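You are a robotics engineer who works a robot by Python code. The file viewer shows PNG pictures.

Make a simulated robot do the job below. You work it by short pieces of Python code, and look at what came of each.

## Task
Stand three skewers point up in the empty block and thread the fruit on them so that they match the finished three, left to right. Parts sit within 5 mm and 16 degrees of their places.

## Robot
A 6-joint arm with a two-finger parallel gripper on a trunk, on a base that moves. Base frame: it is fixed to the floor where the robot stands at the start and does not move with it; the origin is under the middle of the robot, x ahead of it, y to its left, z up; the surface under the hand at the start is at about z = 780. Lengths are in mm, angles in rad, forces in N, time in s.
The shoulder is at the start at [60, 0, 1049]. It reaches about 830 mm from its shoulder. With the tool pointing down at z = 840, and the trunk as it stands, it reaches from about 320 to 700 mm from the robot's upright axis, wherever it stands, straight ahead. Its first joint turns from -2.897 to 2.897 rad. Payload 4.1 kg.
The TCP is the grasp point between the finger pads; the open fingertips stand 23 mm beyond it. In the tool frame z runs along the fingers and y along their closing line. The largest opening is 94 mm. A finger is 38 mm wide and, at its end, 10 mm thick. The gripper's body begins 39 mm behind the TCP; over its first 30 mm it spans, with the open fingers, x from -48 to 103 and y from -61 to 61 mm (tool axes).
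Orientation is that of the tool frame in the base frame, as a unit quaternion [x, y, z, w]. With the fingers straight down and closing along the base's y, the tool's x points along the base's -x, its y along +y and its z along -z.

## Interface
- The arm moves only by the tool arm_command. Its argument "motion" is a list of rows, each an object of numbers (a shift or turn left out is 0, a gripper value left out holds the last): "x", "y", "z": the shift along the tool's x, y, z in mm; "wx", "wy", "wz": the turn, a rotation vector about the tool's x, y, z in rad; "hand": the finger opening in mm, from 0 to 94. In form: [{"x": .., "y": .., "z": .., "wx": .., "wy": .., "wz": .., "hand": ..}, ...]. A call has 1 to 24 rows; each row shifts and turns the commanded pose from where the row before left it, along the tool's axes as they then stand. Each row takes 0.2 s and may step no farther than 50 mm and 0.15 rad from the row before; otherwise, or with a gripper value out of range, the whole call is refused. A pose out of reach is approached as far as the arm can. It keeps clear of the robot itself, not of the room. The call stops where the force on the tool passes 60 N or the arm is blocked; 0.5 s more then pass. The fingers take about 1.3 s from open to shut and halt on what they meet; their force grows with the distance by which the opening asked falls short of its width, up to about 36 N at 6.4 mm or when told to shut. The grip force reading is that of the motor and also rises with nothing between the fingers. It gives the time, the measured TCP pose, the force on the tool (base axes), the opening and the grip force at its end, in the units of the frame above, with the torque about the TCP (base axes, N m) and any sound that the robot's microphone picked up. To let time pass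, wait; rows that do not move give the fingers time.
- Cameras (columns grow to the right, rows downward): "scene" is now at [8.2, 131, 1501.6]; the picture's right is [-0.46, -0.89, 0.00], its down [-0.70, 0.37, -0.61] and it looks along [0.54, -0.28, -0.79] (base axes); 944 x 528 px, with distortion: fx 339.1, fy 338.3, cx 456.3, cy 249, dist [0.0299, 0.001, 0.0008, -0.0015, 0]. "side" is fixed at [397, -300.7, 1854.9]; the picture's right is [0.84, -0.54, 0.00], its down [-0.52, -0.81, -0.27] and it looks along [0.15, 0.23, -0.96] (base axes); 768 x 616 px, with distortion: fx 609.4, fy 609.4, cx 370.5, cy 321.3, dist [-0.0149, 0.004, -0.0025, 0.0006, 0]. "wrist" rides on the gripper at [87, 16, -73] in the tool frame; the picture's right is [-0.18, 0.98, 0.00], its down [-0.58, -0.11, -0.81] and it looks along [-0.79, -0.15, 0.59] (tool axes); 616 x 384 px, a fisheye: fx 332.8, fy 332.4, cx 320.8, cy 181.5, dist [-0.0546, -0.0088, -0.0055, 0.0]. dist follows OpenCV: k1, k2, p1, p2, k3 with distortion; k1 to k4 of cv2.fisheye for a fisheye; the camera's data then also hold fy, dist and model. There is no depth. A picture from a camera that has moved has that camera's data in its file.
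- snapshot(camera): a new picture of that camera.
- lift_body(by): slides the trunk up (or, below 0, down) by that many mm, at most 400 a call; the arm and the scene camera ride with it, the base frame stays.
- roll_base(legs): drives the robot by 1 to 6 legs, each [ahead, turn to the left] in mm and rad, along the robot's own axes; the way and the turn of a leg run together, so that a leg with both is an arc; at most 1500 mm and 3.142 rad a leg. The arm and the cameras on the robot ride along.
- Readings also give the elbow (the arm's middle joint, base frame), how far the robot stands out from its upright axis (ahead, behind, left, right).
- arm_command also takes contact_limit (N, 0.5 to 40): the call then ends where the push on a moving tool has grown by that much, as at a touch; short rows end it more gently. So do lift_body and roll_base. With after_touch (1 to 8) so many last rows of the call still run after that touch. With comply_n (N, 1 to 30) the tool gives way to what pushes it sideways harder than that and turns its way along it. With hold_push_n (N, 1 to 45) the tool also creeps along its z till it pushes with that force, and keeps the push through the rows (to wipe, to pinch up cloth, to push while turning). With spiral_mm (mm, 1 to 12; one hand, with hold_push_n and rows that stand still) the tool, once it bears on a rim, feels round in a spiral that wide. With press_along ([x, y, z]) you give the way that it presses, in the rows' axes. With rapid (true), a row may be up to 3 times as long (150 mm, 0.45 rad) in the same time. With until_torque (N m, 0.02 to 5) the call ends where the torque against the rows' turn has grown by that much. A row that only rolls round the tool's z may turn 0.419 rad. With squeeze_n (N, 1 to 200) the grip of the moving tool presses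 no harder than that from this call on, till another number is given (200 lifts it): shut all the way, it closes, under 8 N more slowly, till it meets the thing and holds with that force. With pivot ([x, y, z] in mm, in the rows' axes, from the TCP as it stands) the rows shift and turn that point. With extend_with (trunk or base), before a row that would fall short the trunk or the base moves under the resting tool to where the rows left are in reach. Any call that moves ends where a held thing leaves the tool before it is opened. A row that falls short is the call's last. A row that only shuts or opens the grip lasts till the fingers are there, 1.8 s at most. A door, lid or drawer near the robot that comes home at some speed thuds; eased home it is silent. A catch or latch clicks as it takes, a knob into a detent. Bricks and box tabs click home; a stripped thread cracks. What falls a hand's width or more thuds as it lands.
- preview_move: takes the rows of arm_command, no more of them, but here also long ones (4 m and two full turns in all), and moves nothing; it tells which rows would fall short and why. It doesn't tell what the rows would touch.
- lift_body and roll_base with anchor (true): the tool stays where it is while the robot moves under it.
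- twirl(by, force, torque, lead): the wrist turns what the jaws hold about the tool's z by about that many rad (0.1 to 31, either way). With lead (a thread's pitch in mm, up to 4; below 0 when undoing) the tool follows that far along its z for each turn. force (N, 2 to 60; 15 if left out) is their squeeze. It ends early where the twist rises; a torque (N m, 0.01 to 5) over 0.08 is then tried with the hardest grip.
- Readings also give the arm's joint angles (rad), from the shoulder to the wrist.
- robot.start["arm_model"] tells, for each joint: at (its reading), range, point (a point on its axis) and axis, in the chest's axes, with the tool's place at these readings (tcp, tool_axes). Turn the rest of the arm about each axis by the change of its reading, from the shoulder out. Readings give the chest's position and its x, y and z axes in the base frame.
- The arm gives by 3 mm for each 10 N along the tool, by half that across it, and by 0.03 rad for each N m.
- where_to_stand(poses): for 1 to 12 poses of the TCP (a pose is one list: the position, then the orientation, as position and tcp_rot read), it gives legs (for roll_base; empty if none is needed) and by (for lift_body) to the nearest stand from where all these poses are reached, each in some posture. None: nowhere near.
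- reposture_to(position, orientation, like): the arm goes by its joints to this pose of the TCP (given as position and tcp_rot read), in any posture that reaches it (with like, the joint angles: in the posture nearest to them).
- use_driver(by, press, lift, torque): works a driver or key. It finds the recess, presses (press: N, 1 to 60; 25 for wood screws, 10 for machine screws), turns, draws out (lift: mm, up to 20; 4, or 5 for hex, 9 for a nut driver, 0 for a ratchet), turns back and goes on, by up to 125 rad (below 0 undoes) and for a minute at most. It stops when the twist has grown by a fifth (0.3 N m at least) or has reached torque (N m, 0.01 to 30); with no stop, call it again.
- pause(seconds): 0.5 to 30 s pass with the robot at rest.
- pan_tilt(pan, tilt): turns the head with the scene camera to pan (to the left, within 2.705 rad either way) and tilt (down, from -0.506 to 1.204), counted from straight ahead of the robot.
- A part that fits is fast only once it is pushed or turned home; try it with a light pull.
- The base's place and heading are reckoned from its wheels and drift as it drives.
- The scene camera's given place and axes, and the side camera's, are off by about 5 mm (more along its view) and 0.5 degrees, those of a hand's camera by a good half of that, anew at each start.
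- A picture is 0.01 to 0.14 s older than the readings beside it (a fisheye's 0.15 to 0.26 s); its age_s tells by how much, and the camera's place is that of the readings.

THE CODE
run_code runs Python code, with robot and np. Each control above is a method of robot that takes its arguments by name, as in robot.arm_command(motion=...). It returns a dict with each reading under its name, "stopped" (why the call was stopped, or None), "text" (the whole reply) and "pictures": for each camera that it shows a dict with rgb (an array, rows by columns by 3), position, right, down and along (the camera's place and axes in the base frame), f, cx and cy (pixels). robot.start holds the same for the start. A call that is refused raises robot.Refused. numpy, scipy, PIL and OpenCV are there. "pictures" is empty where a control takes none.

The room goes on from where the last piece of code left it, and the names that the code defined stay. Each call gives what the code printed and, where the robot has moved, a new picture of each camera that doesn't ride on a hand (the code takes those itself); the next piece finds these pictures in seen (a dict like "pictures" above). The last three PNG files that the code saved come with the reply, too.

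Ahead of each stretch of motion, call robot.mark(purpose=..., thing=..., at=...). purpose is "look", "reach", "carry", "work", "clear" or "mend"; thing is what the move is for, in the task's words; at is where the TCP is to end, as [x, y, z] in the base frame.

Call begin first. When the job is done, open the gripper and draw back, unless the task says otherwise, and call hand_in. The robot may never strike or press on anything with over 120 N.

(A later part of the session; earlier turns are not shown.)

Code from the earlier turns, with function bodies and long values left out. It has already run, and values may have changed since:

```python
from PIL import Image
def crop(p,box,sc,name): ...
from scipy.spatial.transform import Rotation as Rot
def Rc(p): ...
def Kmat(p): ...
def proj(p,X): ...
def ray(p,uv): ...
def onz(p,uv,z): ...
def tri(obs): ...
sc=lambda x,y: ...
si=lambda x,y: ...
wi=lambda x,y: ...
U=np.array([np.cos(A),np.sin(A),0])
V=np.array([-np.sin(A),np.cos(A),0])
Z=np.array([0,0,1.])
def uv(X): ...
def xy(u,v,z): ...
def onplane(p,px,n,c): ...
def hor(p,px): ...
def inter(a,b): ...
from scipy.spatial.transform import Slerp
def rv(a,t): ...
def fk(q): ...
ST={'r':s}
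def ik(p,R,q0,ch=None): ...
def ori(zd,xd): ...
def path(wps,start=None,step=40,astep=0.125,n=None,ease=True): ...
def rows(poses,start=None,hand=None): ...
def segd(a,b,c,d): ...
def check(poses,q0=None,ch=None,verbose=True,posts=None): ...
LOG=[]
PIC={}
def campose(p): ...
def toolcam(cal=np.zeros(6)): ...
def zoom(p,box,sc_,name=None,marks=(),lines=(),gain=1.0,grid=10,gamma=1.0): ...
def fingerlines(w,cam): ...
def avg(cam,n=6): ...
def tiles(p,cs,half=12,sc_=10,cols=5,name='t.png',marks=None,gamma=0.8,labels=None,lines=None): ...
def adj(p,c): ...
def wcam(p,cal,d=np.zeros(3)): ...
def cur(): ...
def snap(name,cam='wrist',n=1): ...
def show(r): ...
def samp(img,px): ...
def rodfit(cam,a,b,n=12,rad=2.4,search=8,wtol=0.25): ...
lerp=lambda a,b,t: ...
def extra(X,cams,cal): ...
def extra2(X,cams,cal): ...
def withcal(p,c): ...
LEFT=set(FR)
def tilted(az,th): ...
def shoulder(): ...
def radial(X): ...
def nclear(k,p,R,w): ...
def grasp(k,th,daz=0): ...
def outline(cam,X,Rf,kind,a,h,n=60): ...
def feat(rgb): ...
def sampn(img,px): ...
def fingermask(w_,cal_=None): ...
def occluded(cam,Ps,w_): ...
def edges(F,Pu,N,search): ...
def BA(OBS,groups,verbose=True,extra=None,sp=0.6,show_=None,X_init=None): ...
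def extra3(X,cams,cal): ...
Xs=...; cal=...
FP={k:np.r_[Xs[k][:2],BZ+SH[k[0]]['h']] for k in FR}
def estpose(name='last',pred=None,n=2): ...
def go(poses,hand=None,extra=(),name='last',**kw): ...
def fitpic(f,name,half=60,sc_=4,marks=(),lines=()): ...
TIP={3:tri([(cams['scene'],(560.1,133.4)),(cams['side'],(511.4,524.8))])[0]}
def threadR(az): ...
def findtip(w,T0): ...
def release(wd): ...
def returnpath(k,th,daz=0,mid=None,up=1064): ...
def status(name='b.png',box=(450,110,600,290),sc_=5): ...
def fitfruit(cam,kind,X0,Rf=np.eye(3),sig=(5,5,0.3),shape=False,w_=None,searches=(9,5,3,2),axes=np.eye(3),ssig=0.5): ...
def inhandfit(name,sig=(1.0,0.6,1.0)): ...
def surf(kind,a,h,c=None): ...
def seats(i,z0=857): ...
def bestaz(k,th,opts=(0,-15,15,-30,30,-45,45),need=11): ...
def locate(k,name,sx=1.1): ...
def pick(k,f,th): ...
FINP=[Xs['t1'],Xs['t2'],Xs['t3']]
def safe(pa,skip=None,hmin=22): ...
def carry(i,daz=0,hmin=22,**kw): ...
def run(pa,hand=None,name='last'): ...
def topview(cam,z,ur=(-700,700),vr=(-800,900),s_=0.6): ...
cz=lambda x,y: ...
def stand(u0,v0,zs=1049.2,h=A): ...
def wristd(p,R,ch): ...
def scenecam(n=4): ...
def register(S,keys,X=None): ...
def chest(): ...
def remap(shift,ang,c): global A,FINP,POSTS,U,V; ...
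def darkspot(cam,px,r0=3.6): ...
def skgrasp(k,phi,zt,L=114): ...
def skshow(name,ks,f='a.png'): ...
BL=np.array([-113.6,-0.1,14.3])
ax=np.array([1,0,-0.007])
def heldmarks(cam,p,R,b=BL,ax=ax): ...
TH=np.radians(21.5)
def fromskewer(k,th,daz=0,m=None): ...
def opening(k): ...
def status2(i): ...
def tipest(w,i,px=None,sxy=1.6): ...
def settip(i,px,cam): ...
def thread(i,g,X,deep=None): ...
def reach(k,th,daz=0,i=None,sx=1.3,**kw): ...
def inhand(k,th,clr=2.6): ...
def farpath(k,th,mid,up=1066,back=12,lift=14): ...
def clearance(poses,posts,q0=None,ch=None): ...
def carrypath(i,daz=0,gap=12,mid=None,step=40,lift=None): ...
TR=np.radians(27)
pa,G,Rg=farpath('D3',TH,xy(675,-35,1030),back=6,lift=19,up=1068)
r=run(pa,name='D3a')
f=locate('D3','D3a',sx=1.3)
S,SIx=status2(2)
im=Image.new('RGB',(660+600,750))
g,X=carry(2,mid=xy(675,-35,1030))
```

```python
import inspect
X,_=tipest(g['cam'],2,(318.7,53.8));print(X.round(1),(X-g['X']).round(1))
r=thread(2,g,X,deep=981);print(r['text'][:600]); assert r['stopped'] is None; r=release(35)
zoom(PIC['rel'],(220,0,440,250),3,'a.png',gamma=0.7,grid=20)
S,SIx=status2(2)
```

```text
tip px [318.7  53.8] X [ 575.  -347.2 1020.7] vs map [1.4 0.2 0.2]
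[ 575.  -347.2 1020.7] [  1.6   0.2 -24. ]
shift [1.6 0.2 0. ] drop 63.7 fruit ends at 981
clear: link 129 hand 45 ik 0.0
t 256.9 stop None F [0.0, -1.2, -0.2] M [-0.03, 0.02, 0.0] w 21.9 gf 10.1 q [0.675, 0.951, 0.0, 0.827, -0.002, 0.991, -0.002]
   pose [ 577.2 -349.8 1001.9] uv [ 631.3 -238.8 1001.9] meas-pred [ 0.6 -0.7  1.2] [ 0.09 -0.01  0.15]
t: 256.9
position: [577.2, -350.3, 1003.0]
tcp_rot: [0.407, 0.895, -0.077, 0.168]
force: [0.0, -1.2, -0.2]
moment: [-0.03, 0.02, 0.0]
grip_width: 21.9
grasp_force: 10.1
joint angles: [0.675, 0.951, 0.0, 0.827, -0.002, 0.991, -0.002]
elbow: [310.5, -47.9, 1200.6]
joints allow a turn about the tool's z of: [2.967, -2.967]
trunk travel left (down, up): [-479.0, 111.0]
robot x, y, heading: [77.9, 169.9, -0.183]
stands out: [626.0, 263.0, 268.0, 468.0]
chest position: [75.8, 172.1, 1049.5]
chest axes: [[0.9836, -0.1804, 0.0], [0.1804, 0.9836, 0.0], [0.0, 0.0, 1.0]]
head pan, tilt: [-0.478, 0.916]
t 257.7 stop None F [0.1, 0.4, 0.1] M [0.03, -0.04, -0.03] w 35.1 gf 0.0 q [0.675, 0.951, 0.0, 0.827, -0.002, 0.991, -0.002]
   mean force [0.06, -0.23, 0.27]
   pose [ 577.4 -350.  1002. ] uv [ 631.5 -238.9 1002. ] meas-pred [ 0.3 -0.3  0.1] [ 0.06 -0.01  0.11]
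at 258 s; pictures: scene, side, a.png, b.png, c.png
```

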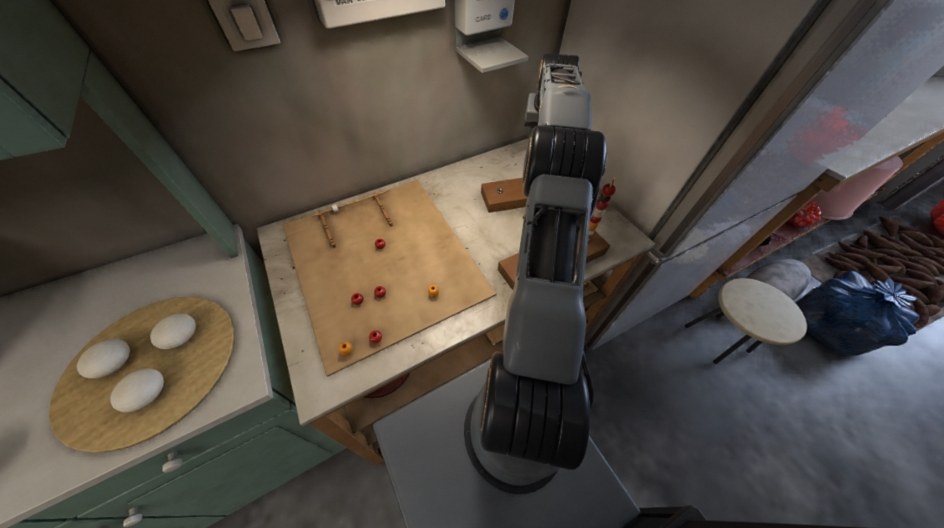

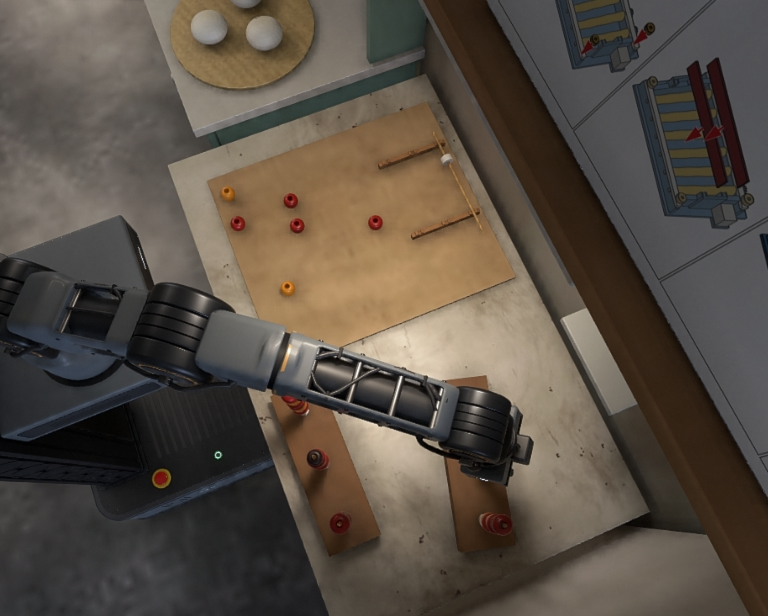

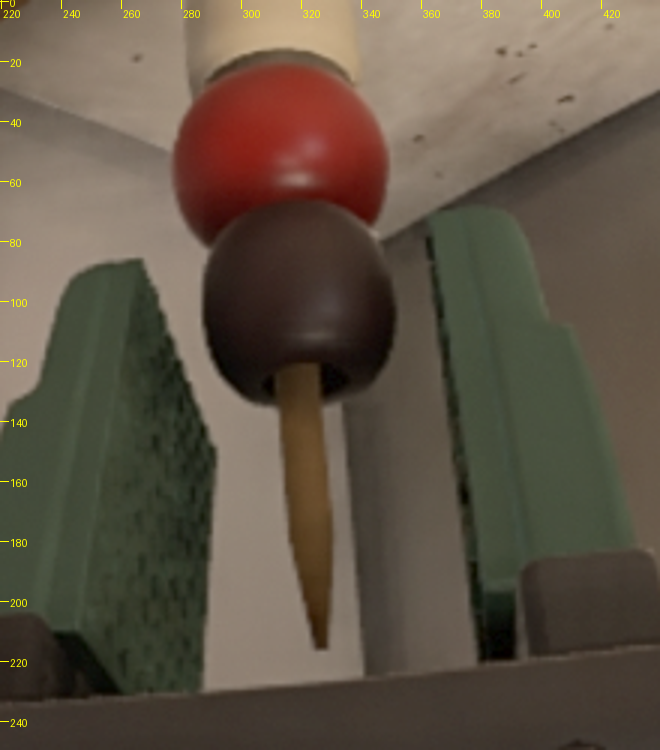

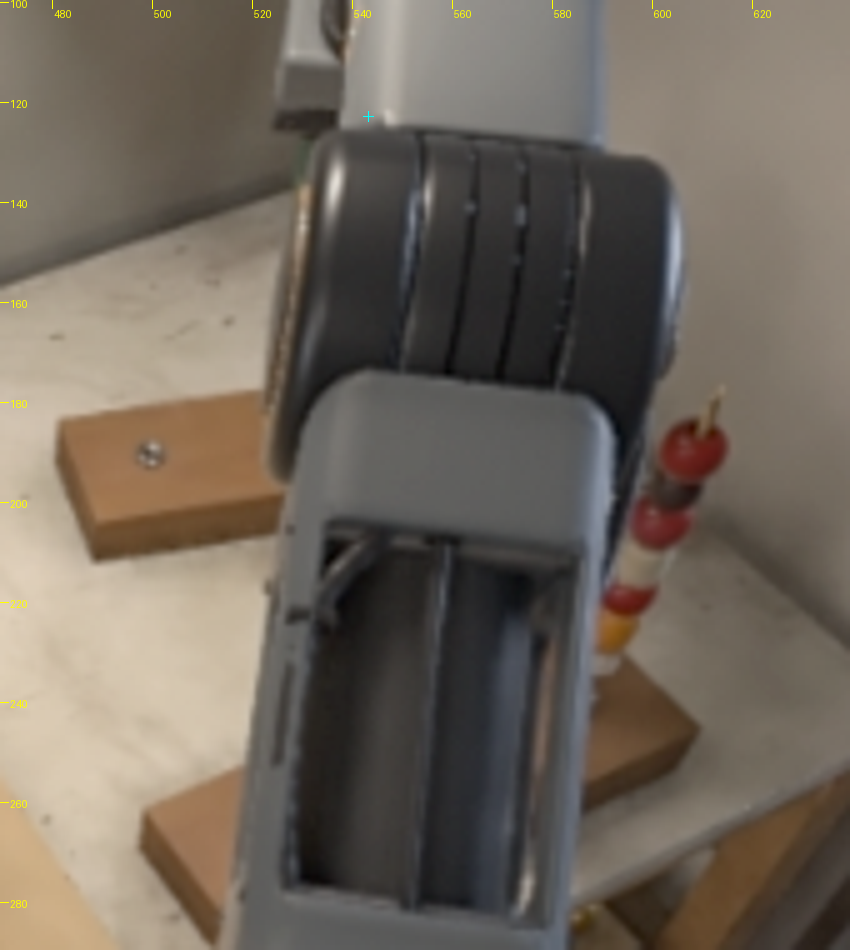

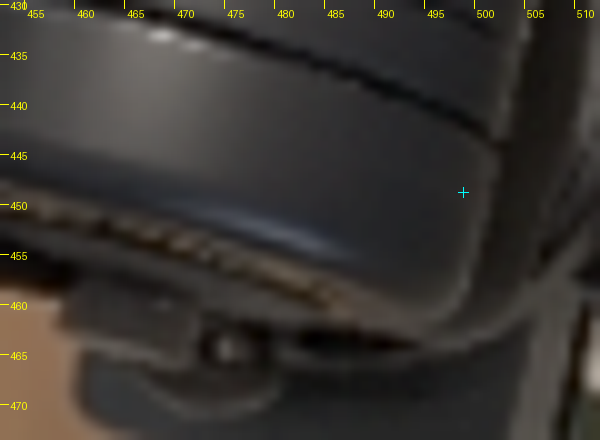

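```python
for k in Xs: print(k, uv(Xs[k]).round(1))
print(LEFT, FP.keys() if hasattr(FP,'keys') else FP)
```

```text
D1 [433.9 245.7 795.6]
D2 [631.9 320.6 795.6]
D3 [751.6  87.3 795.6]
O1 [405.6 389.8 800.9]
O2 [445.2 167.5 800.9]
O3 [501.7  95.  800.9]
R1 [402.6 326.4 797.3]
R2 [511.6 332.7 797.3]
R3 [504.5 279.4 797.3]
R4 [489.5 217.3 797.3]
R5 [417.9 120.5 797.3]
R6 [579.3 128.9 797.3]
R7 [643.3 228.9 797.3]
R7t [643.3 228.8 807.3]
R8 [656.4 389.2 797.3]
R9 [805.6  66.9 797.3]
W1 [563.8 230.8 798.7]
W1t [563.9 230.8 809.8]
W2 [810.  419.2 798.7]
W2t [810.  419.2 809.8]
W3 [679.4  79.8 798.7]
W3t [679.4  79.8 809.8]
b1 [712.3 362.9 802. ]
b2 [767.7 362.6 802. ]
bFL [ 707.5 -116.9  812. ]
bFR [ 629.5 -387.7  812. ]
bNL [620.8 -92.3 812. ]
bNLb [621.3 -93.  778.4]
bNR [ 542.8 -361.7  812. ]
bNRb [ 544.9 -362.4  778.4]
bc2 [376.9  34.8 782.5]
bc3 [845.9  33.  782.5]
col1 [712.  297.7 802. ]
col2 [767.4 297.3 802. ]
col3 [822.3 297.  802. ]
h1 [ 651.3 -148.5  816.5]
h2 [ 625.7 -240.6  816.5]
h3 [ 598.6 -331.1  816.5]
ht1 [ 648.1 -177.8 1090.5]
p1 [711.4 129.7 802. ]
p2 [766.7 133.6 802. ]
t1 [ 392.9  -54.1 1020.5]
t2 [ 393.2 -149.  1020.2]
t3 [ 392.6 -243.9 1020.6]
p3 [821.6 133.2 802. ]
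b3 [822.5 362.2 802. ]
{'R7', 'R2', 'R1', 'O1', 'R3', 'O2'} dict_keys(['O1', 'R1', 'D1', 'R2', 'R3', 'R4', 'O2', 'R5', 'O3', 'W1', 'R6', 'R7', 'D2', 'R8', 'W2', 'W3', 'D3', 'R9'])
at 258 s; pictures: none, as the robot has not moved
```

```python
S=scenecam()
def onu(cam,px,u):
    d=ray(cam,px);a=uv(cam['position']);b=uv(cam['position']+d)-a;t=(u-a[0])/b[0];return a+t*b
for px in ((325,28),(445,8),(235,52),(280,44)):
    print(px,[onu(S,px,u).round() for u in (800,840,880)])
for phi in (18,20,22,25,28):
    G,Rg=skgrasp(3,np.radians(phi),15.5)
    q,e,pts=ik(G,Rg,np.array([1.3,0.9,0,0.5,0,0.5,0]),None) if False else (None,None,None)
    p,R=cur();sl=Slerp([0,1],Rot.from_matrix([R,Rg]))
    Hv=G-26*Rg[:,2]
    p1=p.copy();p1[2]=1056
    mid=xy(690,20,1030);m2=lerp(p,mid,0.4);m2[2]=1074
    pa=path([(p1,R),(m2,sl(0.2).as_matrix()),(mid,sl(0.6).as_matrix()),(G-95*Rg[:,2]-8*V,Rg),(Hv,Rg)],step=44)
    print(phi,len(pa));check(pa+[(G,Rg)],posts=FINP,verbose=False)
```

```text
(325, 28) [array([ 800.,  191., 1243.]), array([ 840.,  185., 1229.]), array([ 880.,  178., 1216.])]
(445, 8) [array([ 800.,  -58., 1240.]), array([ 840.,  -78., 1226.]), array([ 880.,  -98., 1212.])]
(235, 52) [array([ 800.,  352., 1231.]), array([ 840.,  354., 1216.]), array([ 880.,  356., 1202.])]
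(280, 44) [array([ 800.,  277., 1231.]), array([ 840.,  275., 1216.]), array([ 880.,  273., 1202.])]
18 23
n 24 max e 201.3 min lim 0.35 max dq 0.22 link 195 hand 113 q end [-0.1   1.51  0.    0.56 -0.04  1.04 -1.46]
20 23
n 24 max e 134.5 min lim 0.39 max dq 0.18 link 195 hand 113 q end [-0.1   1.44  0.    0.43 -0.04  0.93 -1.45]
22 23
n 24 max e 36.0 min lim 0.23 max dq 0.33 link 195 hand 113 q end [-0.1   1.55  0.    0.26 -0.05  0.97 -1.45]
25 23
n 24 max e 0.0 min lim 0.50 max dq 0.20 link 195 hand 113 q end [-0.1   1.41  0.    0.54 -0.06  0.77 -1.43]
28 23
n 24 max e 0.0 min lim 0.64 max dq 0.17 link 195 hand 113 q end [-0.1   1.34  0.    0.67 -0.08  0.64 -1.41]
at 258 s; pictures: none, as the robot has not moved
```

```python
phi=np.radians(25);ZT=15.5
G,Rg=skgrasp(3,phi,ZT);p,R=cur();sl=Slerp([0,1],Rot.from_matrix([R,Rg]))
Hv=G-26*Rg[:,2]
p1=p.copy();p1[2]=1056
mid=xy(690,20,1030);m2=lerp(p,mid,0.4);m2[2]=1074
pa=path([(p1,R),(m2,sl(0.2).as_matrix()),(mid,sl(0.6).as_matrix()),(G-95*Rg[:,2]-8*V,Rg),(Hv,Rg)],step=46)
print(len(pa));check(pa+[(G,Rg)],posts=FINP,verbose=True);safe(pa,2,hmin=12)
print([ (uv(a[0]).round()) for a in pa[:6]])
```

```text
23
[ 631. -239. 1017.] [ 0.68  0.94  0.    0.8  -0.    1.03  0.  ] e0.0 lim0.77 dq0.04 link195 hand113
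[ 631. -239. 1050.] [ 0.68  0.94  0.    0.71 -0.    1.12  0.  ] e0.0 lim0.67 dq0.09 link202 hand121
[ 634. -228. 1064.] [ 0.66  0.89  0.    0.75  0.    1.11 -0.09] e0.0 lim0.72 dq0.09 link215 hand125
[ 641. -197. 1070.] [ 0.62  0.81  0.    0.89 -0.    1.05 -0.17] e0.0 lim0.85 dq0.14 link238 hand138
[ 649. -160. 1073.] [ 0.56  0.73  0.    1.01 -0.02  0.99 -0.22] e0.0 lim0.97 dq0.12 link249 hand146
[ 656. -131. 1074.] [ 0.51  0.69  0.    1.09 -0.03  0.94 -0.29] e0.0 lim1.05 dq0.08 link257 hand153
[ 661. -108. 1072.] [ 0.48  0.65  0.    1.15 -0.03  0.9  -0.38] e0.0 lim1.10 dq0.08 link261 hand162
[ 665.  -87. 1069.] [ 0.44  0.63  0.    1.2  -0.03  0.87 -0.47] e0.0 lim1.14 dq0.09 link263 hand164
[ 669.  -67. 1063.] [ 0.41  0.61  0.    1.25 -0.02  0.83 -0.56] e0.0 lim1.18 dq0.09 link264 hand162
[ 673.  -48. 1057.] [ 0.38  0.6   0.    1.29 -0.02  0.79 -0.65] e0.0 lim1.21 dq0.09 link265 hand160
[ 678.  -28. 1049.] [ 0.35  0.59  0.    1.33 -0.02  0.76 -0.74] e0.0 lim1.24 dq0.09 link266 hand159
[ 683.   -7. 1040.] [ 0.32  0.59  0.    1.36 -0.01  0.73 -0.83] e0.0 lim1.21 dq0.09 link268 hand161
[ 689.   16. 1031.] [ 0.28  0.6   0.    1.38 -0.01  0.7  -0.91] e0.0 lim1.19 dq0.08 link272 hand167
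[ 696.   44. 1022.] [ 0.23  0.61  0.    1.39 -0.02  0.68 -0.98] e0.0 lim1.17 dq0.07 link278 hand177
[ 705.   78. 1010.] [ 0.17  0.62  0.    1.4  -0.04  0.65 -1.04] e0.0 lim1.17 dq0.06 link289 hand194
[714. 116. 996.] [ 0.1   0.66  0.    1.39 -0.06  0.64 -1.08] e0.0 lim1.18 dq0.07 link302 hand216
[725. 154. 979.] [ 0.04  0.7   0.    1.36 -0.08  0.62 -1.12] e0.0 lim1.21 dq0.07 link315 hand243
[737. 188. 961.] [-0.02  0.77  0.    1.3  -0.09  0.62 -1.17] e0.0 lim1.26 dq0.07 link316 hand272
[751. 217. 939.] [-0.06  0.85  0.    1.22 -0.09  0.63 -1.25] e0.0 lim1.18 dq0.08 link312 hand301
[767. 236. 916.] [-0.09  0.95  0.    1.1  -0.08  0.65 -1.36] e0.0 lim1.07 dq0.11 link304 hand327
[785. 244. 884.] [-0.1   1.09  0.    0.95 -0.07  0.67 -1.42] e0.0 lim0.92 dq0.15 link291 hand350
[798. 247. 854.] [-0.1   1.21  0.    0.81 -0.07  0.69 -1.42] e0.0 lim0.78 dq0.14 link281 hand363
[805. 248. 840.] [-0.1   1.27  0.    0.73 -0.07  0.71 -1.42] e0.0 lim0.70 dq0.08 link277 hand368
[816. 248. 816.] [-0.1   1.41  0.    0.54 -0.06  0.77 -1.43] e0.0 lim0.50 dq0.20 link269 hand378
n 24 max e 0.0 min lim 0.50 max dq 0.20 link 195 hand 113 q end [-0.1   1.41  0.    0.54 -0.06  0.77 -1.43]
clear: link 138 hand 56 ik 0.0
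[array([ 631., -239., 1017.]), array([ 631., -239., 1050.]), array([ 634., -228., 1064.]), array([ 641., -197., 1070.]), array([ 649., -160., 1073.]), array([ 656., -131., 1074.])]
at 258 s; pictures: none, as the robot has not moved
```

```python
robot.mark(purpose='reach',thing='third skewer',at=[float(a) for a in G])
r=run(pa,hand={6:15},name='s3a');assert r['stopped'] is None
w=skshow('s3a',[3])
for o in rodfit(w,Xs['col3']-20*V,Xs['p3']+30*V,n=10,search=12): print(np.round(o[0],1),np.round(o[1:],2))
S,SIx=status2(2)
```

```text
t 263.1 stop None F [-0.3, -0.9, 1.2] M [0.01, 0.0, -0.03] w 16.4 gf 0.1 q [-0.101, 1.278, 0.0, 0.719, -0.072, 0.717, -1.417]
   pose [836.1  96.9 838.1] uv [804.5 247.6 838.1] meas-pred [-0.3 -1.  -2.1] [-0.01  0.29 -0.16]
[342.5 134.8] [10.63  1.92  0.21]
[339.3 115.7] [11.95  2.52  0.12]
[311.3 100.3] [-11.76   3.     0.09]
[318.   74.1] [0.9  2.4  0.19]
[322.4  45.9] [11.94  2.04  0.17]
[315.4  18.2] [11.98  2.04  0.14]
at 264 s; pictures: scene, side, a.png, b.png, c.png
```

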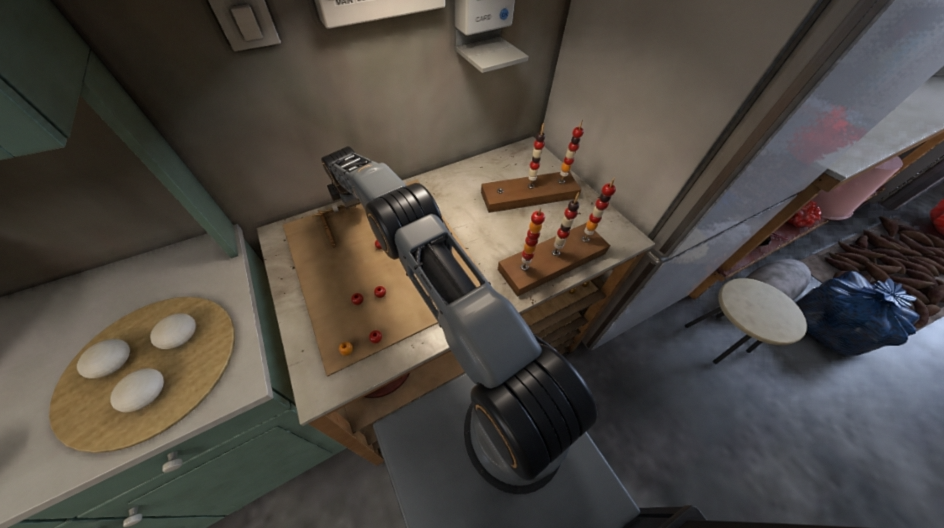

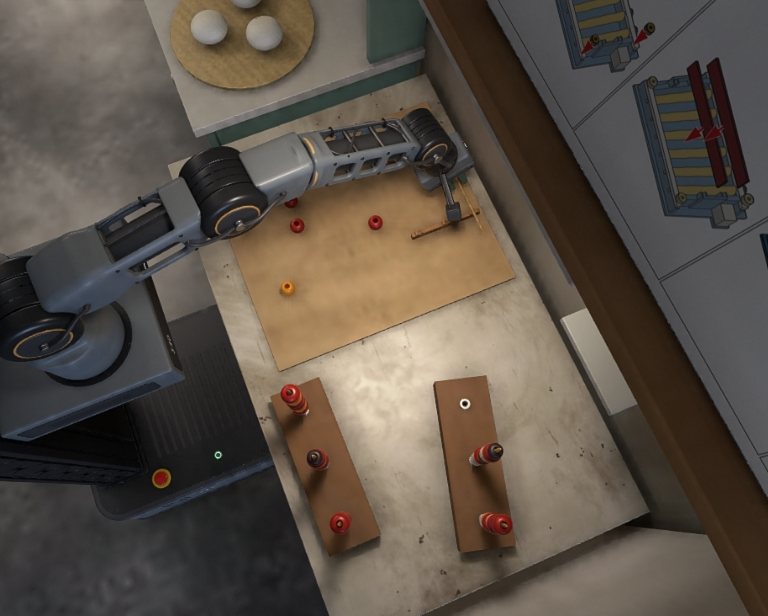

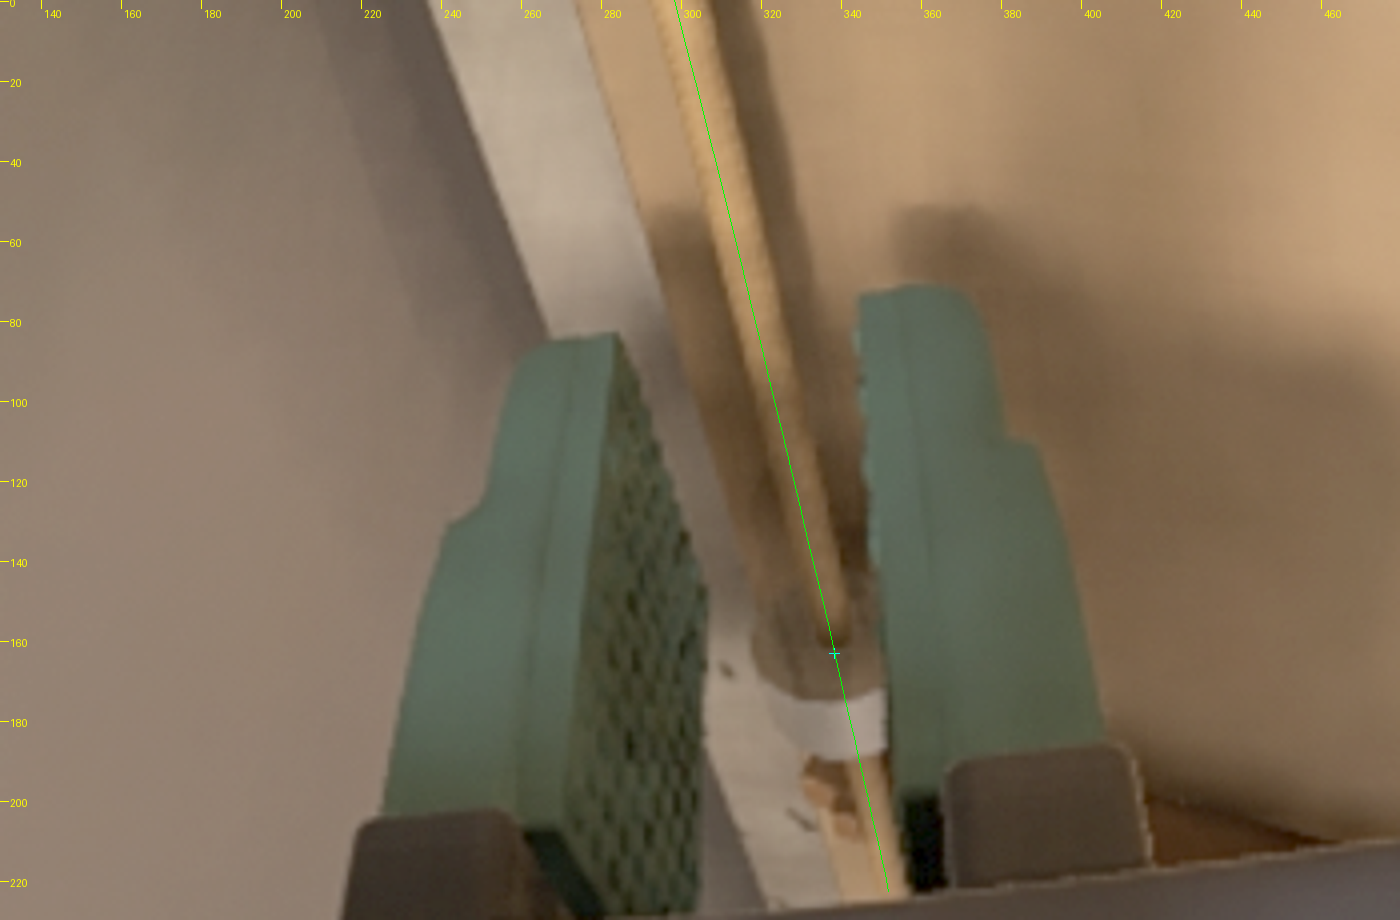

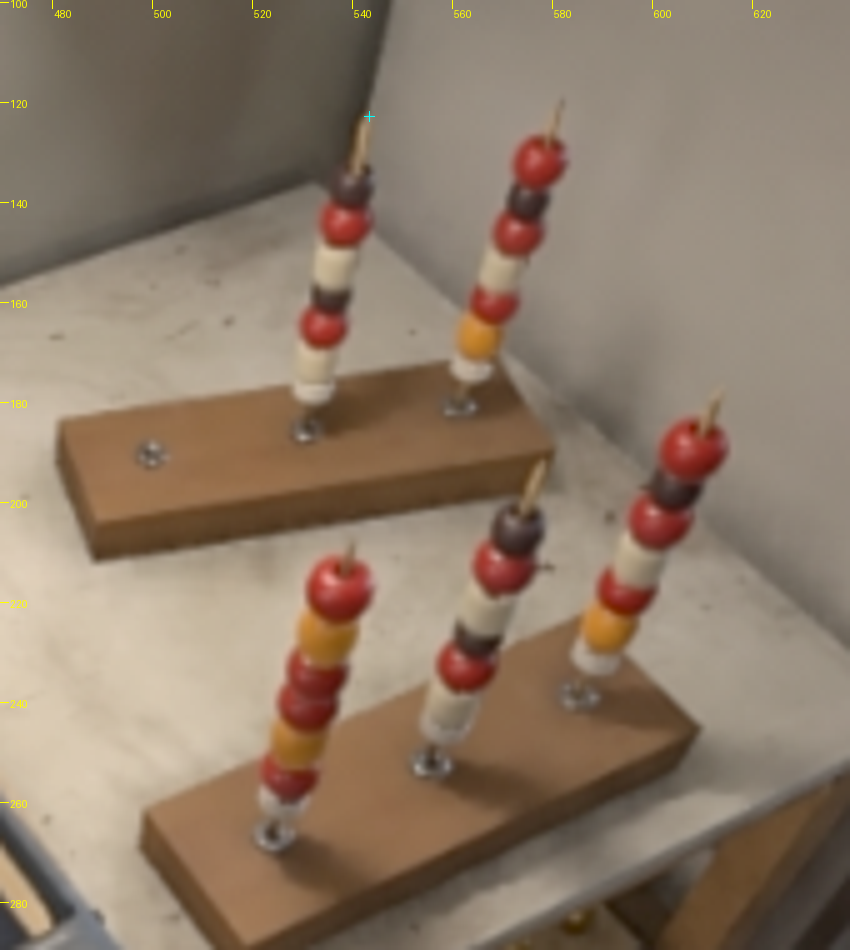

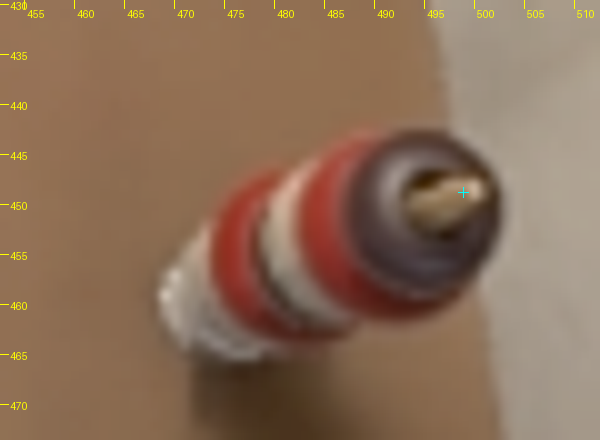

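```python
ZT=16.0
G,Rg=skgrasp(3,phi,ZT);p,R=cur();G=G+0.3*Rg[:,1]
d=G-p;print((Rg.T@d).round(1))
sl=Slerp([0,1],Rot.from_matrix([R,Rg]))
pa=[(p+d*f,sl(min(1,f*1.5)).as_matrix()) for f in (0.25,0.6,0.88,1.0)]
r=go(pa,hand={0:12},extra=[{},{'hand':0}],squeeze_n=200,name='s3g');print(r['stopped'])
w=skshow('s3g',[3])
```

```text
[-0.9 -0.4 23.9]
t 265.4 stop None F [-1.4, -0.1, 0.3] M [-0.02, 0.01, 0.04] w 3.6 gf 35.4 q [-0.103, 1.401, 0.0, 0.541, -0.075, 0.764, -1.419]
   mean force [-0.42, 0.02, 0.32]
   pose [846.6  95.9 816.9] uv [815.  248.6 816.9] meas-pred [-0.1  0.5  0.8] [-0.3  -0.03 -0.06]
None
at 265 s; pictures: scene, side, a.png
```

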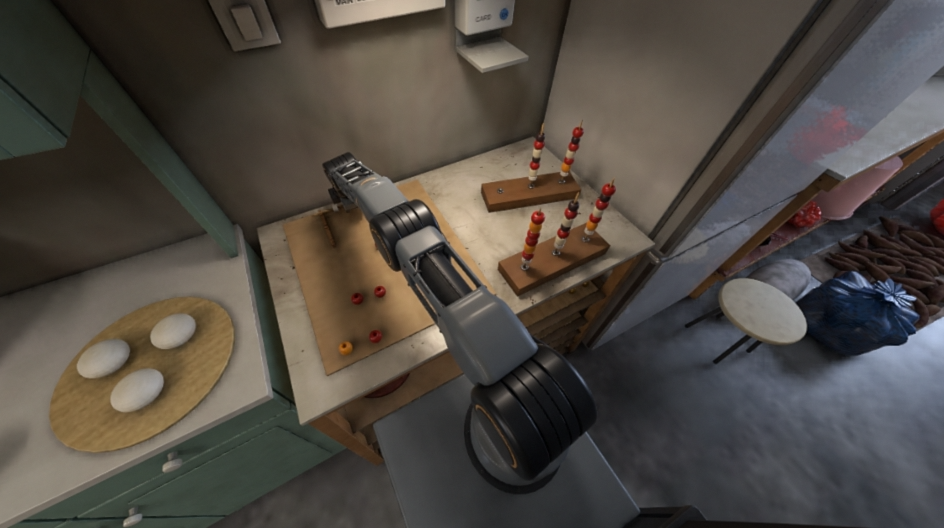

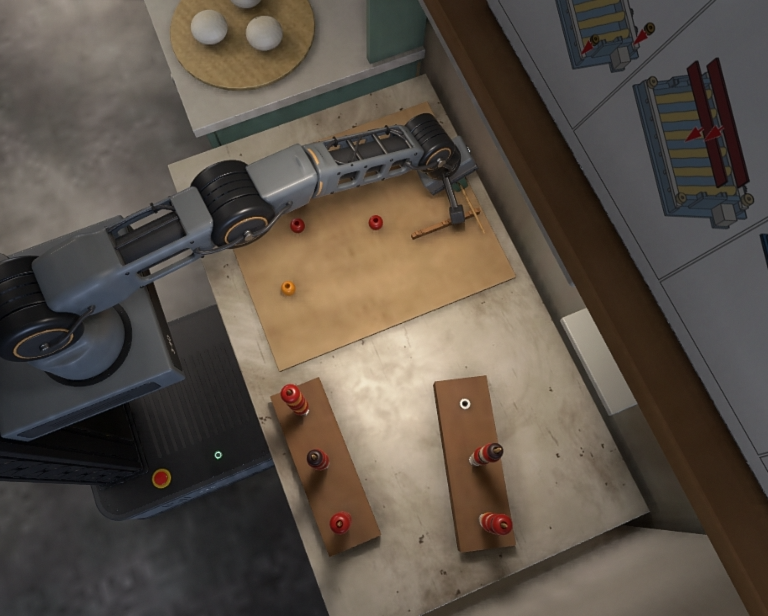

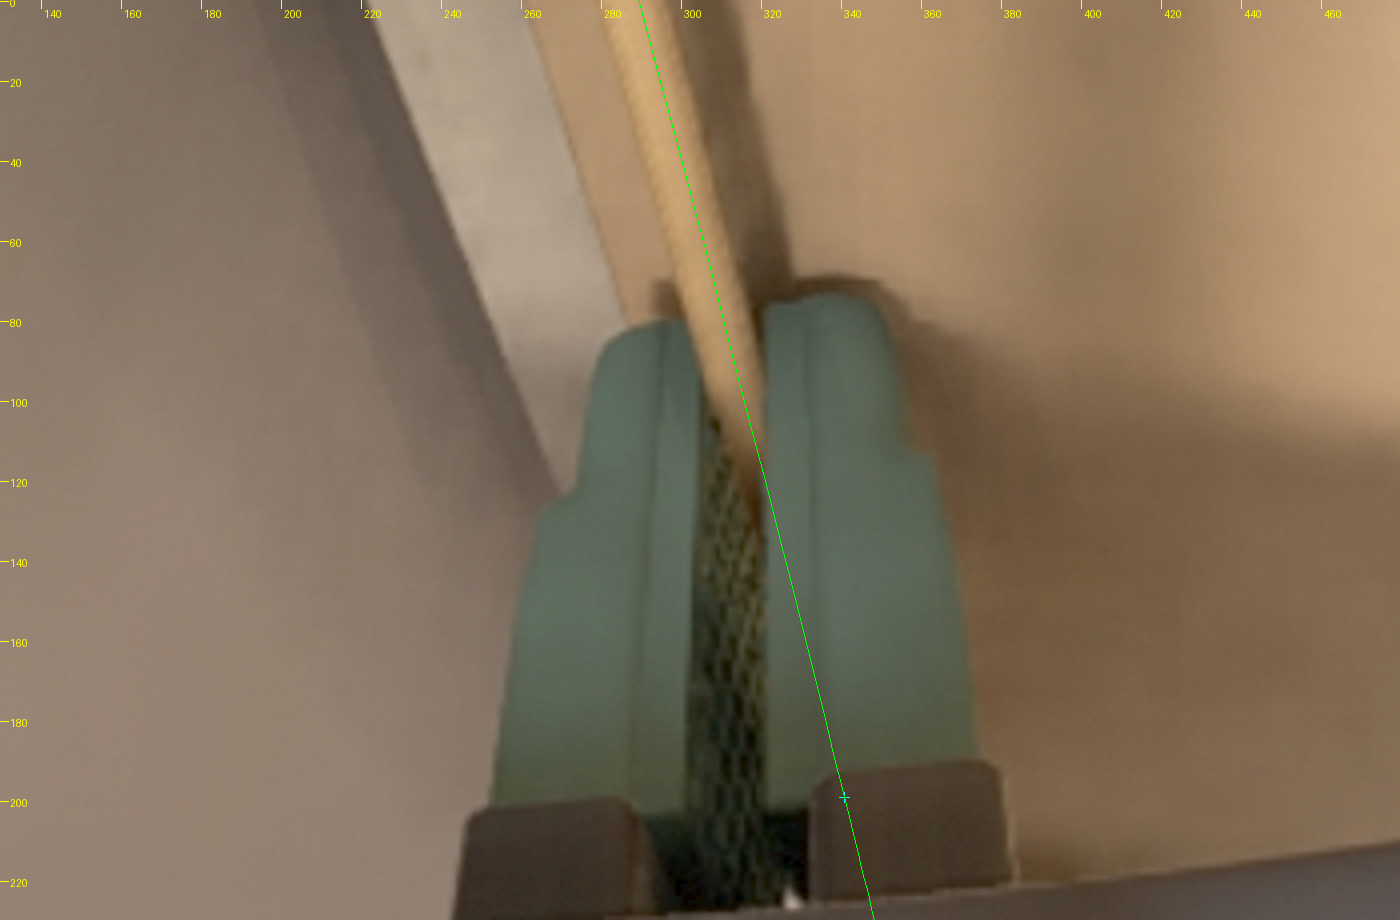

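```python
for l in LOG:
    R_=Rot.from_quat(l['tcp_rot']).as_matrix()
    if abs(R_[2,2])<0.3: print(l['t'],uv(np.array(l['position'])).round(1),l['joint angles'],l['grip_width'],l['force'])
print([k for k in PIC if k.startswith('s')],BL,ax)
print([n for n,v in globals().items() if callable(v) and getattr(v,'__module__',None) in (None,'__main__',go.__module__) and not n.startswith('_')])
p,R=cur();Rp=ori(-V,Z);sl=Slerp([0,1],Rot.from_matrix([R,Rp]))
h=uv(Xs['h1']);P1=xy(h[0]+40,h[1]+150,962)
pa=path([(p-32*R[:,2],R),(xy(770,205,925),sl(0.35).as_matrix()),(xy(712,70,965),sl(0.85).as_matrix()),(P1,Rp)],step=40)
print(len(pa));check(pa,posts=FINP+[TIP[2],TIP[3]]);safe(pa)
for p_,R_ in pa: print(uv(p_+R_@[-114,0,16]).round(),uv(p_+R_@[121,0,16]).round())
```

```text
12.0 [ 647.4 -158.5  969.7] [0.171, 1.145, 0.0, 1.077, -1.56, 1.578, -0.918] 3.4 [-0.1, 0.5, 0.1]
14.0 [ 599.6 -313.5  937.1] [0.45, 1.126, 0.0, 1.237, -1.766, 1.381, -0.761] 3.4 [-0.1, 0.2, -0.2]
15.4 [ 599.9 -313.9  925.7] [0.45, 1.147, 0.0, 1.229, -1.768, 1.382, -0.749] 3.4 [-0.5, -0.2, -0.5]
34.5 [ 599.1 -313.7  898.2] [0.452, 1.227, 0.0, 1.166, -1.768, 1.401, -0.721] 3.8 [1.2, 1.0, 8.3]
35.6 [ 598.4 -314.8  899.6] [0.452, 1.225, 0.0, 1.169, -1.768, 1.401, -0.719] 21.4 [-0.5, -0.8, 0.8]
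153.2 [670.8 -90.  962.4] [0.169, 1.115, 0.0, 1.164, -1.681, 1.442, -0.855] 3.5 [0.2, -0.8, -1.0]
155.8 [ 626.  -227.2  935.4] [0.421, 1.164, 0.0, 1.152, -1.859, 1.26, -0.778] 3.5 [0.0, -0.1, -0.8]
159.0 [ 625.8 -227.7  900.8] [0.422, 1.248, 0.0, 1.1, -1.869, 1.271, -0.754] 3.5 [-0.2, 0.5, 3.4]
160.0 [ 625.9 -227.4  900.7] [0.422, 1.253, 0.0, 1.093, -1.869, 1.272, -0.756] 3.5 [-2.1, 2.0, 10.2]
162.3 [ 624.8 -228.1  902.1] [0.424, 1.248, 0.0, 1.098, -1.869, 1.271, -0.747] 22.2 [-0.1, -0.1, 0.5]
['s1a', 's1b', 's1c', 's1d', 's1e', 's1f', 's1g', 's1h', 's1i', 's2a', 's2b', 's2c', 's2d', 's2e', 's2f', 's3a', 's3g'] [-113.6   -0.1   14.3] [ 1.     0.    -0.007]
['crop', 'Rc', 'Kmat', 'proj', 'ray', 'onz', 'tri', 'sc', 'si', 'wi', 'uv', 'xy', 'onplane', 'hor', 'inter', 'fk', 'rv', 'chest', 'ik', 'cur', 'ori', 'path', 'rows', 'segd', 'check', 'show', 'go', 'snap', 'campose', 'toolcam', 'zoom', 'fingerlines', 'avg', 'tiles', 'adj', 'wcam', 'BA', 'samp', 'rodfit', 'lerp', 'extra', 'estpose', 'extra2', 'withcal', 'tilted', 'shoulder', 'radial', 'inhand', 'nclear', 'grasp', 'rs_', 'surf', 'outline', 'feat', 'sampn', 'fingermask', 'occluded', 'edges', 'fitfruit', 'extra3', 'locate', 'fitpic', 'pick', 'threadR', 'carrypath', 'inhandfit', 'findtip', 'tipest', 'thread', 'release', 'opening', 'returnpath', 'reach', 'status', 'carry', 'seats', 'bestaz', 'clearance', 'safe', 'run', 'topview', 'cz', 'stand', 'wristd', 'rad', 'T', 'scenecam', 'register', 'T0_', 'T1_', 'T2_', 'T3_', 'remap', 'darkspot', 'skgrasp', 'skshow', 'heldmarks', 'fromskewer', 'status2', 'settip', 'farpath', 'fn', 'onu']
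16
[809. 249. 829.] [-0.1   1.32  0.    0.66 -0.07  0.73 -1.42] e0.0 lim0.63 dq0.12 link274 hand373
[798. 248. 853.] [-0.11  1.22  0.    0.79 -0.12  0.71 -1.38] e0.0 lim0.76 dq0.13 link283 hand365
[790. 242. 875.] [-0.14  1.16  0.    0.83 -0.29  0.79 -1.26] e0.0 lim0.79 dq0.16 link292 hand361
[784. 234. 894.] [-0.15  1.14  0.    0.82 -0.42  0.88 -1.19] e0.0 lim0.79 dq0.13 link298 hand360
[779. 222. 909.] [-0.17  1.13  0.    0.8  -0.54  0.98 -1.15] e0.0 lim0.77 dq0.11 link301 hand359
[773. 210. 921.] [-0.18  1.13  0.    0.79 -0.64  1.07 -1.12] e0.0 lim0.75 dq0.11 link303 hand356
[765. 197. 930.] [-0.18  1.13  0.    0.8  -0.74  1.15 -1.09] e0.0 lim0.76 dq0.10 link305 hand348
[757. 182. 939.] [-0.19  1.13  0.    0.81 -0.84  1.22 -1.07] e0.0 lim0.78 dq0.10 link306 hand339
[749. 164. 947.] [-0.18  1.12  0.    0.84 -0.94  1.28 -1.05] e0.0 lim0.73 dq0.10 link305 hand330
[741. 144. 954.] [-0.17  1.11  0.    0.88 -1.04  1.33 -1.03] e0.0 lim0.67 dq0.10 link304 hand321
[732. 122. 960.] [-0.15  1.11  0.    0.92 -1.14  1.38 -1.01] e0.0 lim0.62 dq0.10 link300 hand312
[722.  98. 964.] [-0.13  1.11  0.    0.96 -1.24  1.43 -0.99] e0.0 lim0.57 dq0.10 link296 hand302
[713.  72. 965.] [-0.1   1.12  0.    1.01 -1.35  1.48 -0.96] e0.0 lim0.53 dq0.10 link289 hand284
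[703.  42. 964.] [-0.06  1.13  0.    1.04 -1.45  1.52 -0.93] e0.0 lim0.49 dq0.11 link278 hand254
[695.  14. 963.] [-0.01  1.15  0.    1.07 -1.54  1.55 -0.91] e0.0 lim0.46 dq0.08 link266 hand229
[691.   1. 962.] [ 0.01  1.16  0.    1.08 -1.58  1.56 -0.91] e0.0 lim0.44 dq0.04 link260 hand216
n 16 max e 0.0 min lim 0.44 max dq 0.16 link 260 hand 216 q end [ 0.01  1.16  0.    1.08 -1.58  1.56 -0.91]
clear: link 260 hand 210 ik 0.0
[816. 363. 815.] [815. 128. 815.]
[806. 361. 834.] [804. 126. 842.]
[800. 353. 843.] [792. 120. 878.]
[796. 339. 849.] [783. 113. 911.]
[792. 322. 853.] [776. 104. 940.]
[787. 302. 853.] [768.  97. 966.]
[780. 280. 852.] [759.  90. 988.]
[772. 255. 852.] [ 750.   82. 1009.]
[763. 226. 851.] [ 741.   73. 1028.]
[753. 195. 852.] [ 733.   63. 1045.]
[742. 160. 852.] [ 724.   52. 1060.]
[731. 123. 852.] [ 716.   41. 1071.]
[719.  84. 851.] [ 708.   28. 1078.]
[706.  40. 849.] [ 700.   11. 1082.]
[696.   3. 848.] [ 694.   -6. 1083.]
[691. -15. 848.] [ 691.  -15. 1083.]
at 265 s; pictures: none, as the robot has not moved
```

```python
robot.mark(purpose='carry',thing='third skewer into the left socket of the empty block',at=[float(a) for a in xy(h[0],h[1]+16,901)])
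r=run(pa,name='s3b');assert r['stopped'] is None
w=wcam(PIC['s3b'],cal);p,R=cur()
c=proj(w,Xs['h1']);print(c,proj(w,Xs['h2']),proj(w,Xs['h3']))
zoom(w,(0,0,616,384),2,'a.png',marks=[c,proj(w,Xs['h2']),proj(w,Xs['h3'])],gamma=0.7,grid=40)
S=scenecam();SIx=withcal(avg('side',4),'side')
BL3=np.array([-113.6,-0.1,15.6]);ax3=np.array([1,0,0.])
m=heldmarks(S,p,R,BL3,ax3);print(np.round(m,1));x,y=np.mean(m,0).astype(int)
zoom(S,(x-50,y-55,x+50,y+55),9,'b.png',marks=m,gamma=0.7,grid=10)
m=heldmarks(SIx,p,R,BL3,ax3);print(np.round(m,1));x,y=np.mean(m,0).astype(int)
zoom(SIx,(x-55,y-40,x+55,y+40),9,'c.png',marks=m,gamma=0.7,grid=10)
```

```text
t 269.1 stop None F [-0.1, 0.0, -0.6] M [0.0, 0.0, 0.03] w 3.6 gf 35.9 q [0.009, 1.159, 0.0, 1.079, -1.578, 1.562, -0.901]
   mean force [-0.4, -0.37, -0.22]
   pose [ 679.9 -124.1  961.4] uv [691.2   1.8 961.4] meas-pred [-0.   0.5 -0.9] [-0.08 -0.33  0.2 ]
[391.892 130.724] [401.438  72.845] [408.156  34.719]
[[451.5 110.5]
 [452.  148.6]
 [452.3 170.1]
 [452.5 188.5]
 [454.6 147.7]]
[[478.7 271.3]
 [467.2 295.1]
 [460.8 308.4]
 [455.4 319.6]
 [469.2 299.4]]
at 269 s; pictures: scene, side, a.png, b.png, c.png
```

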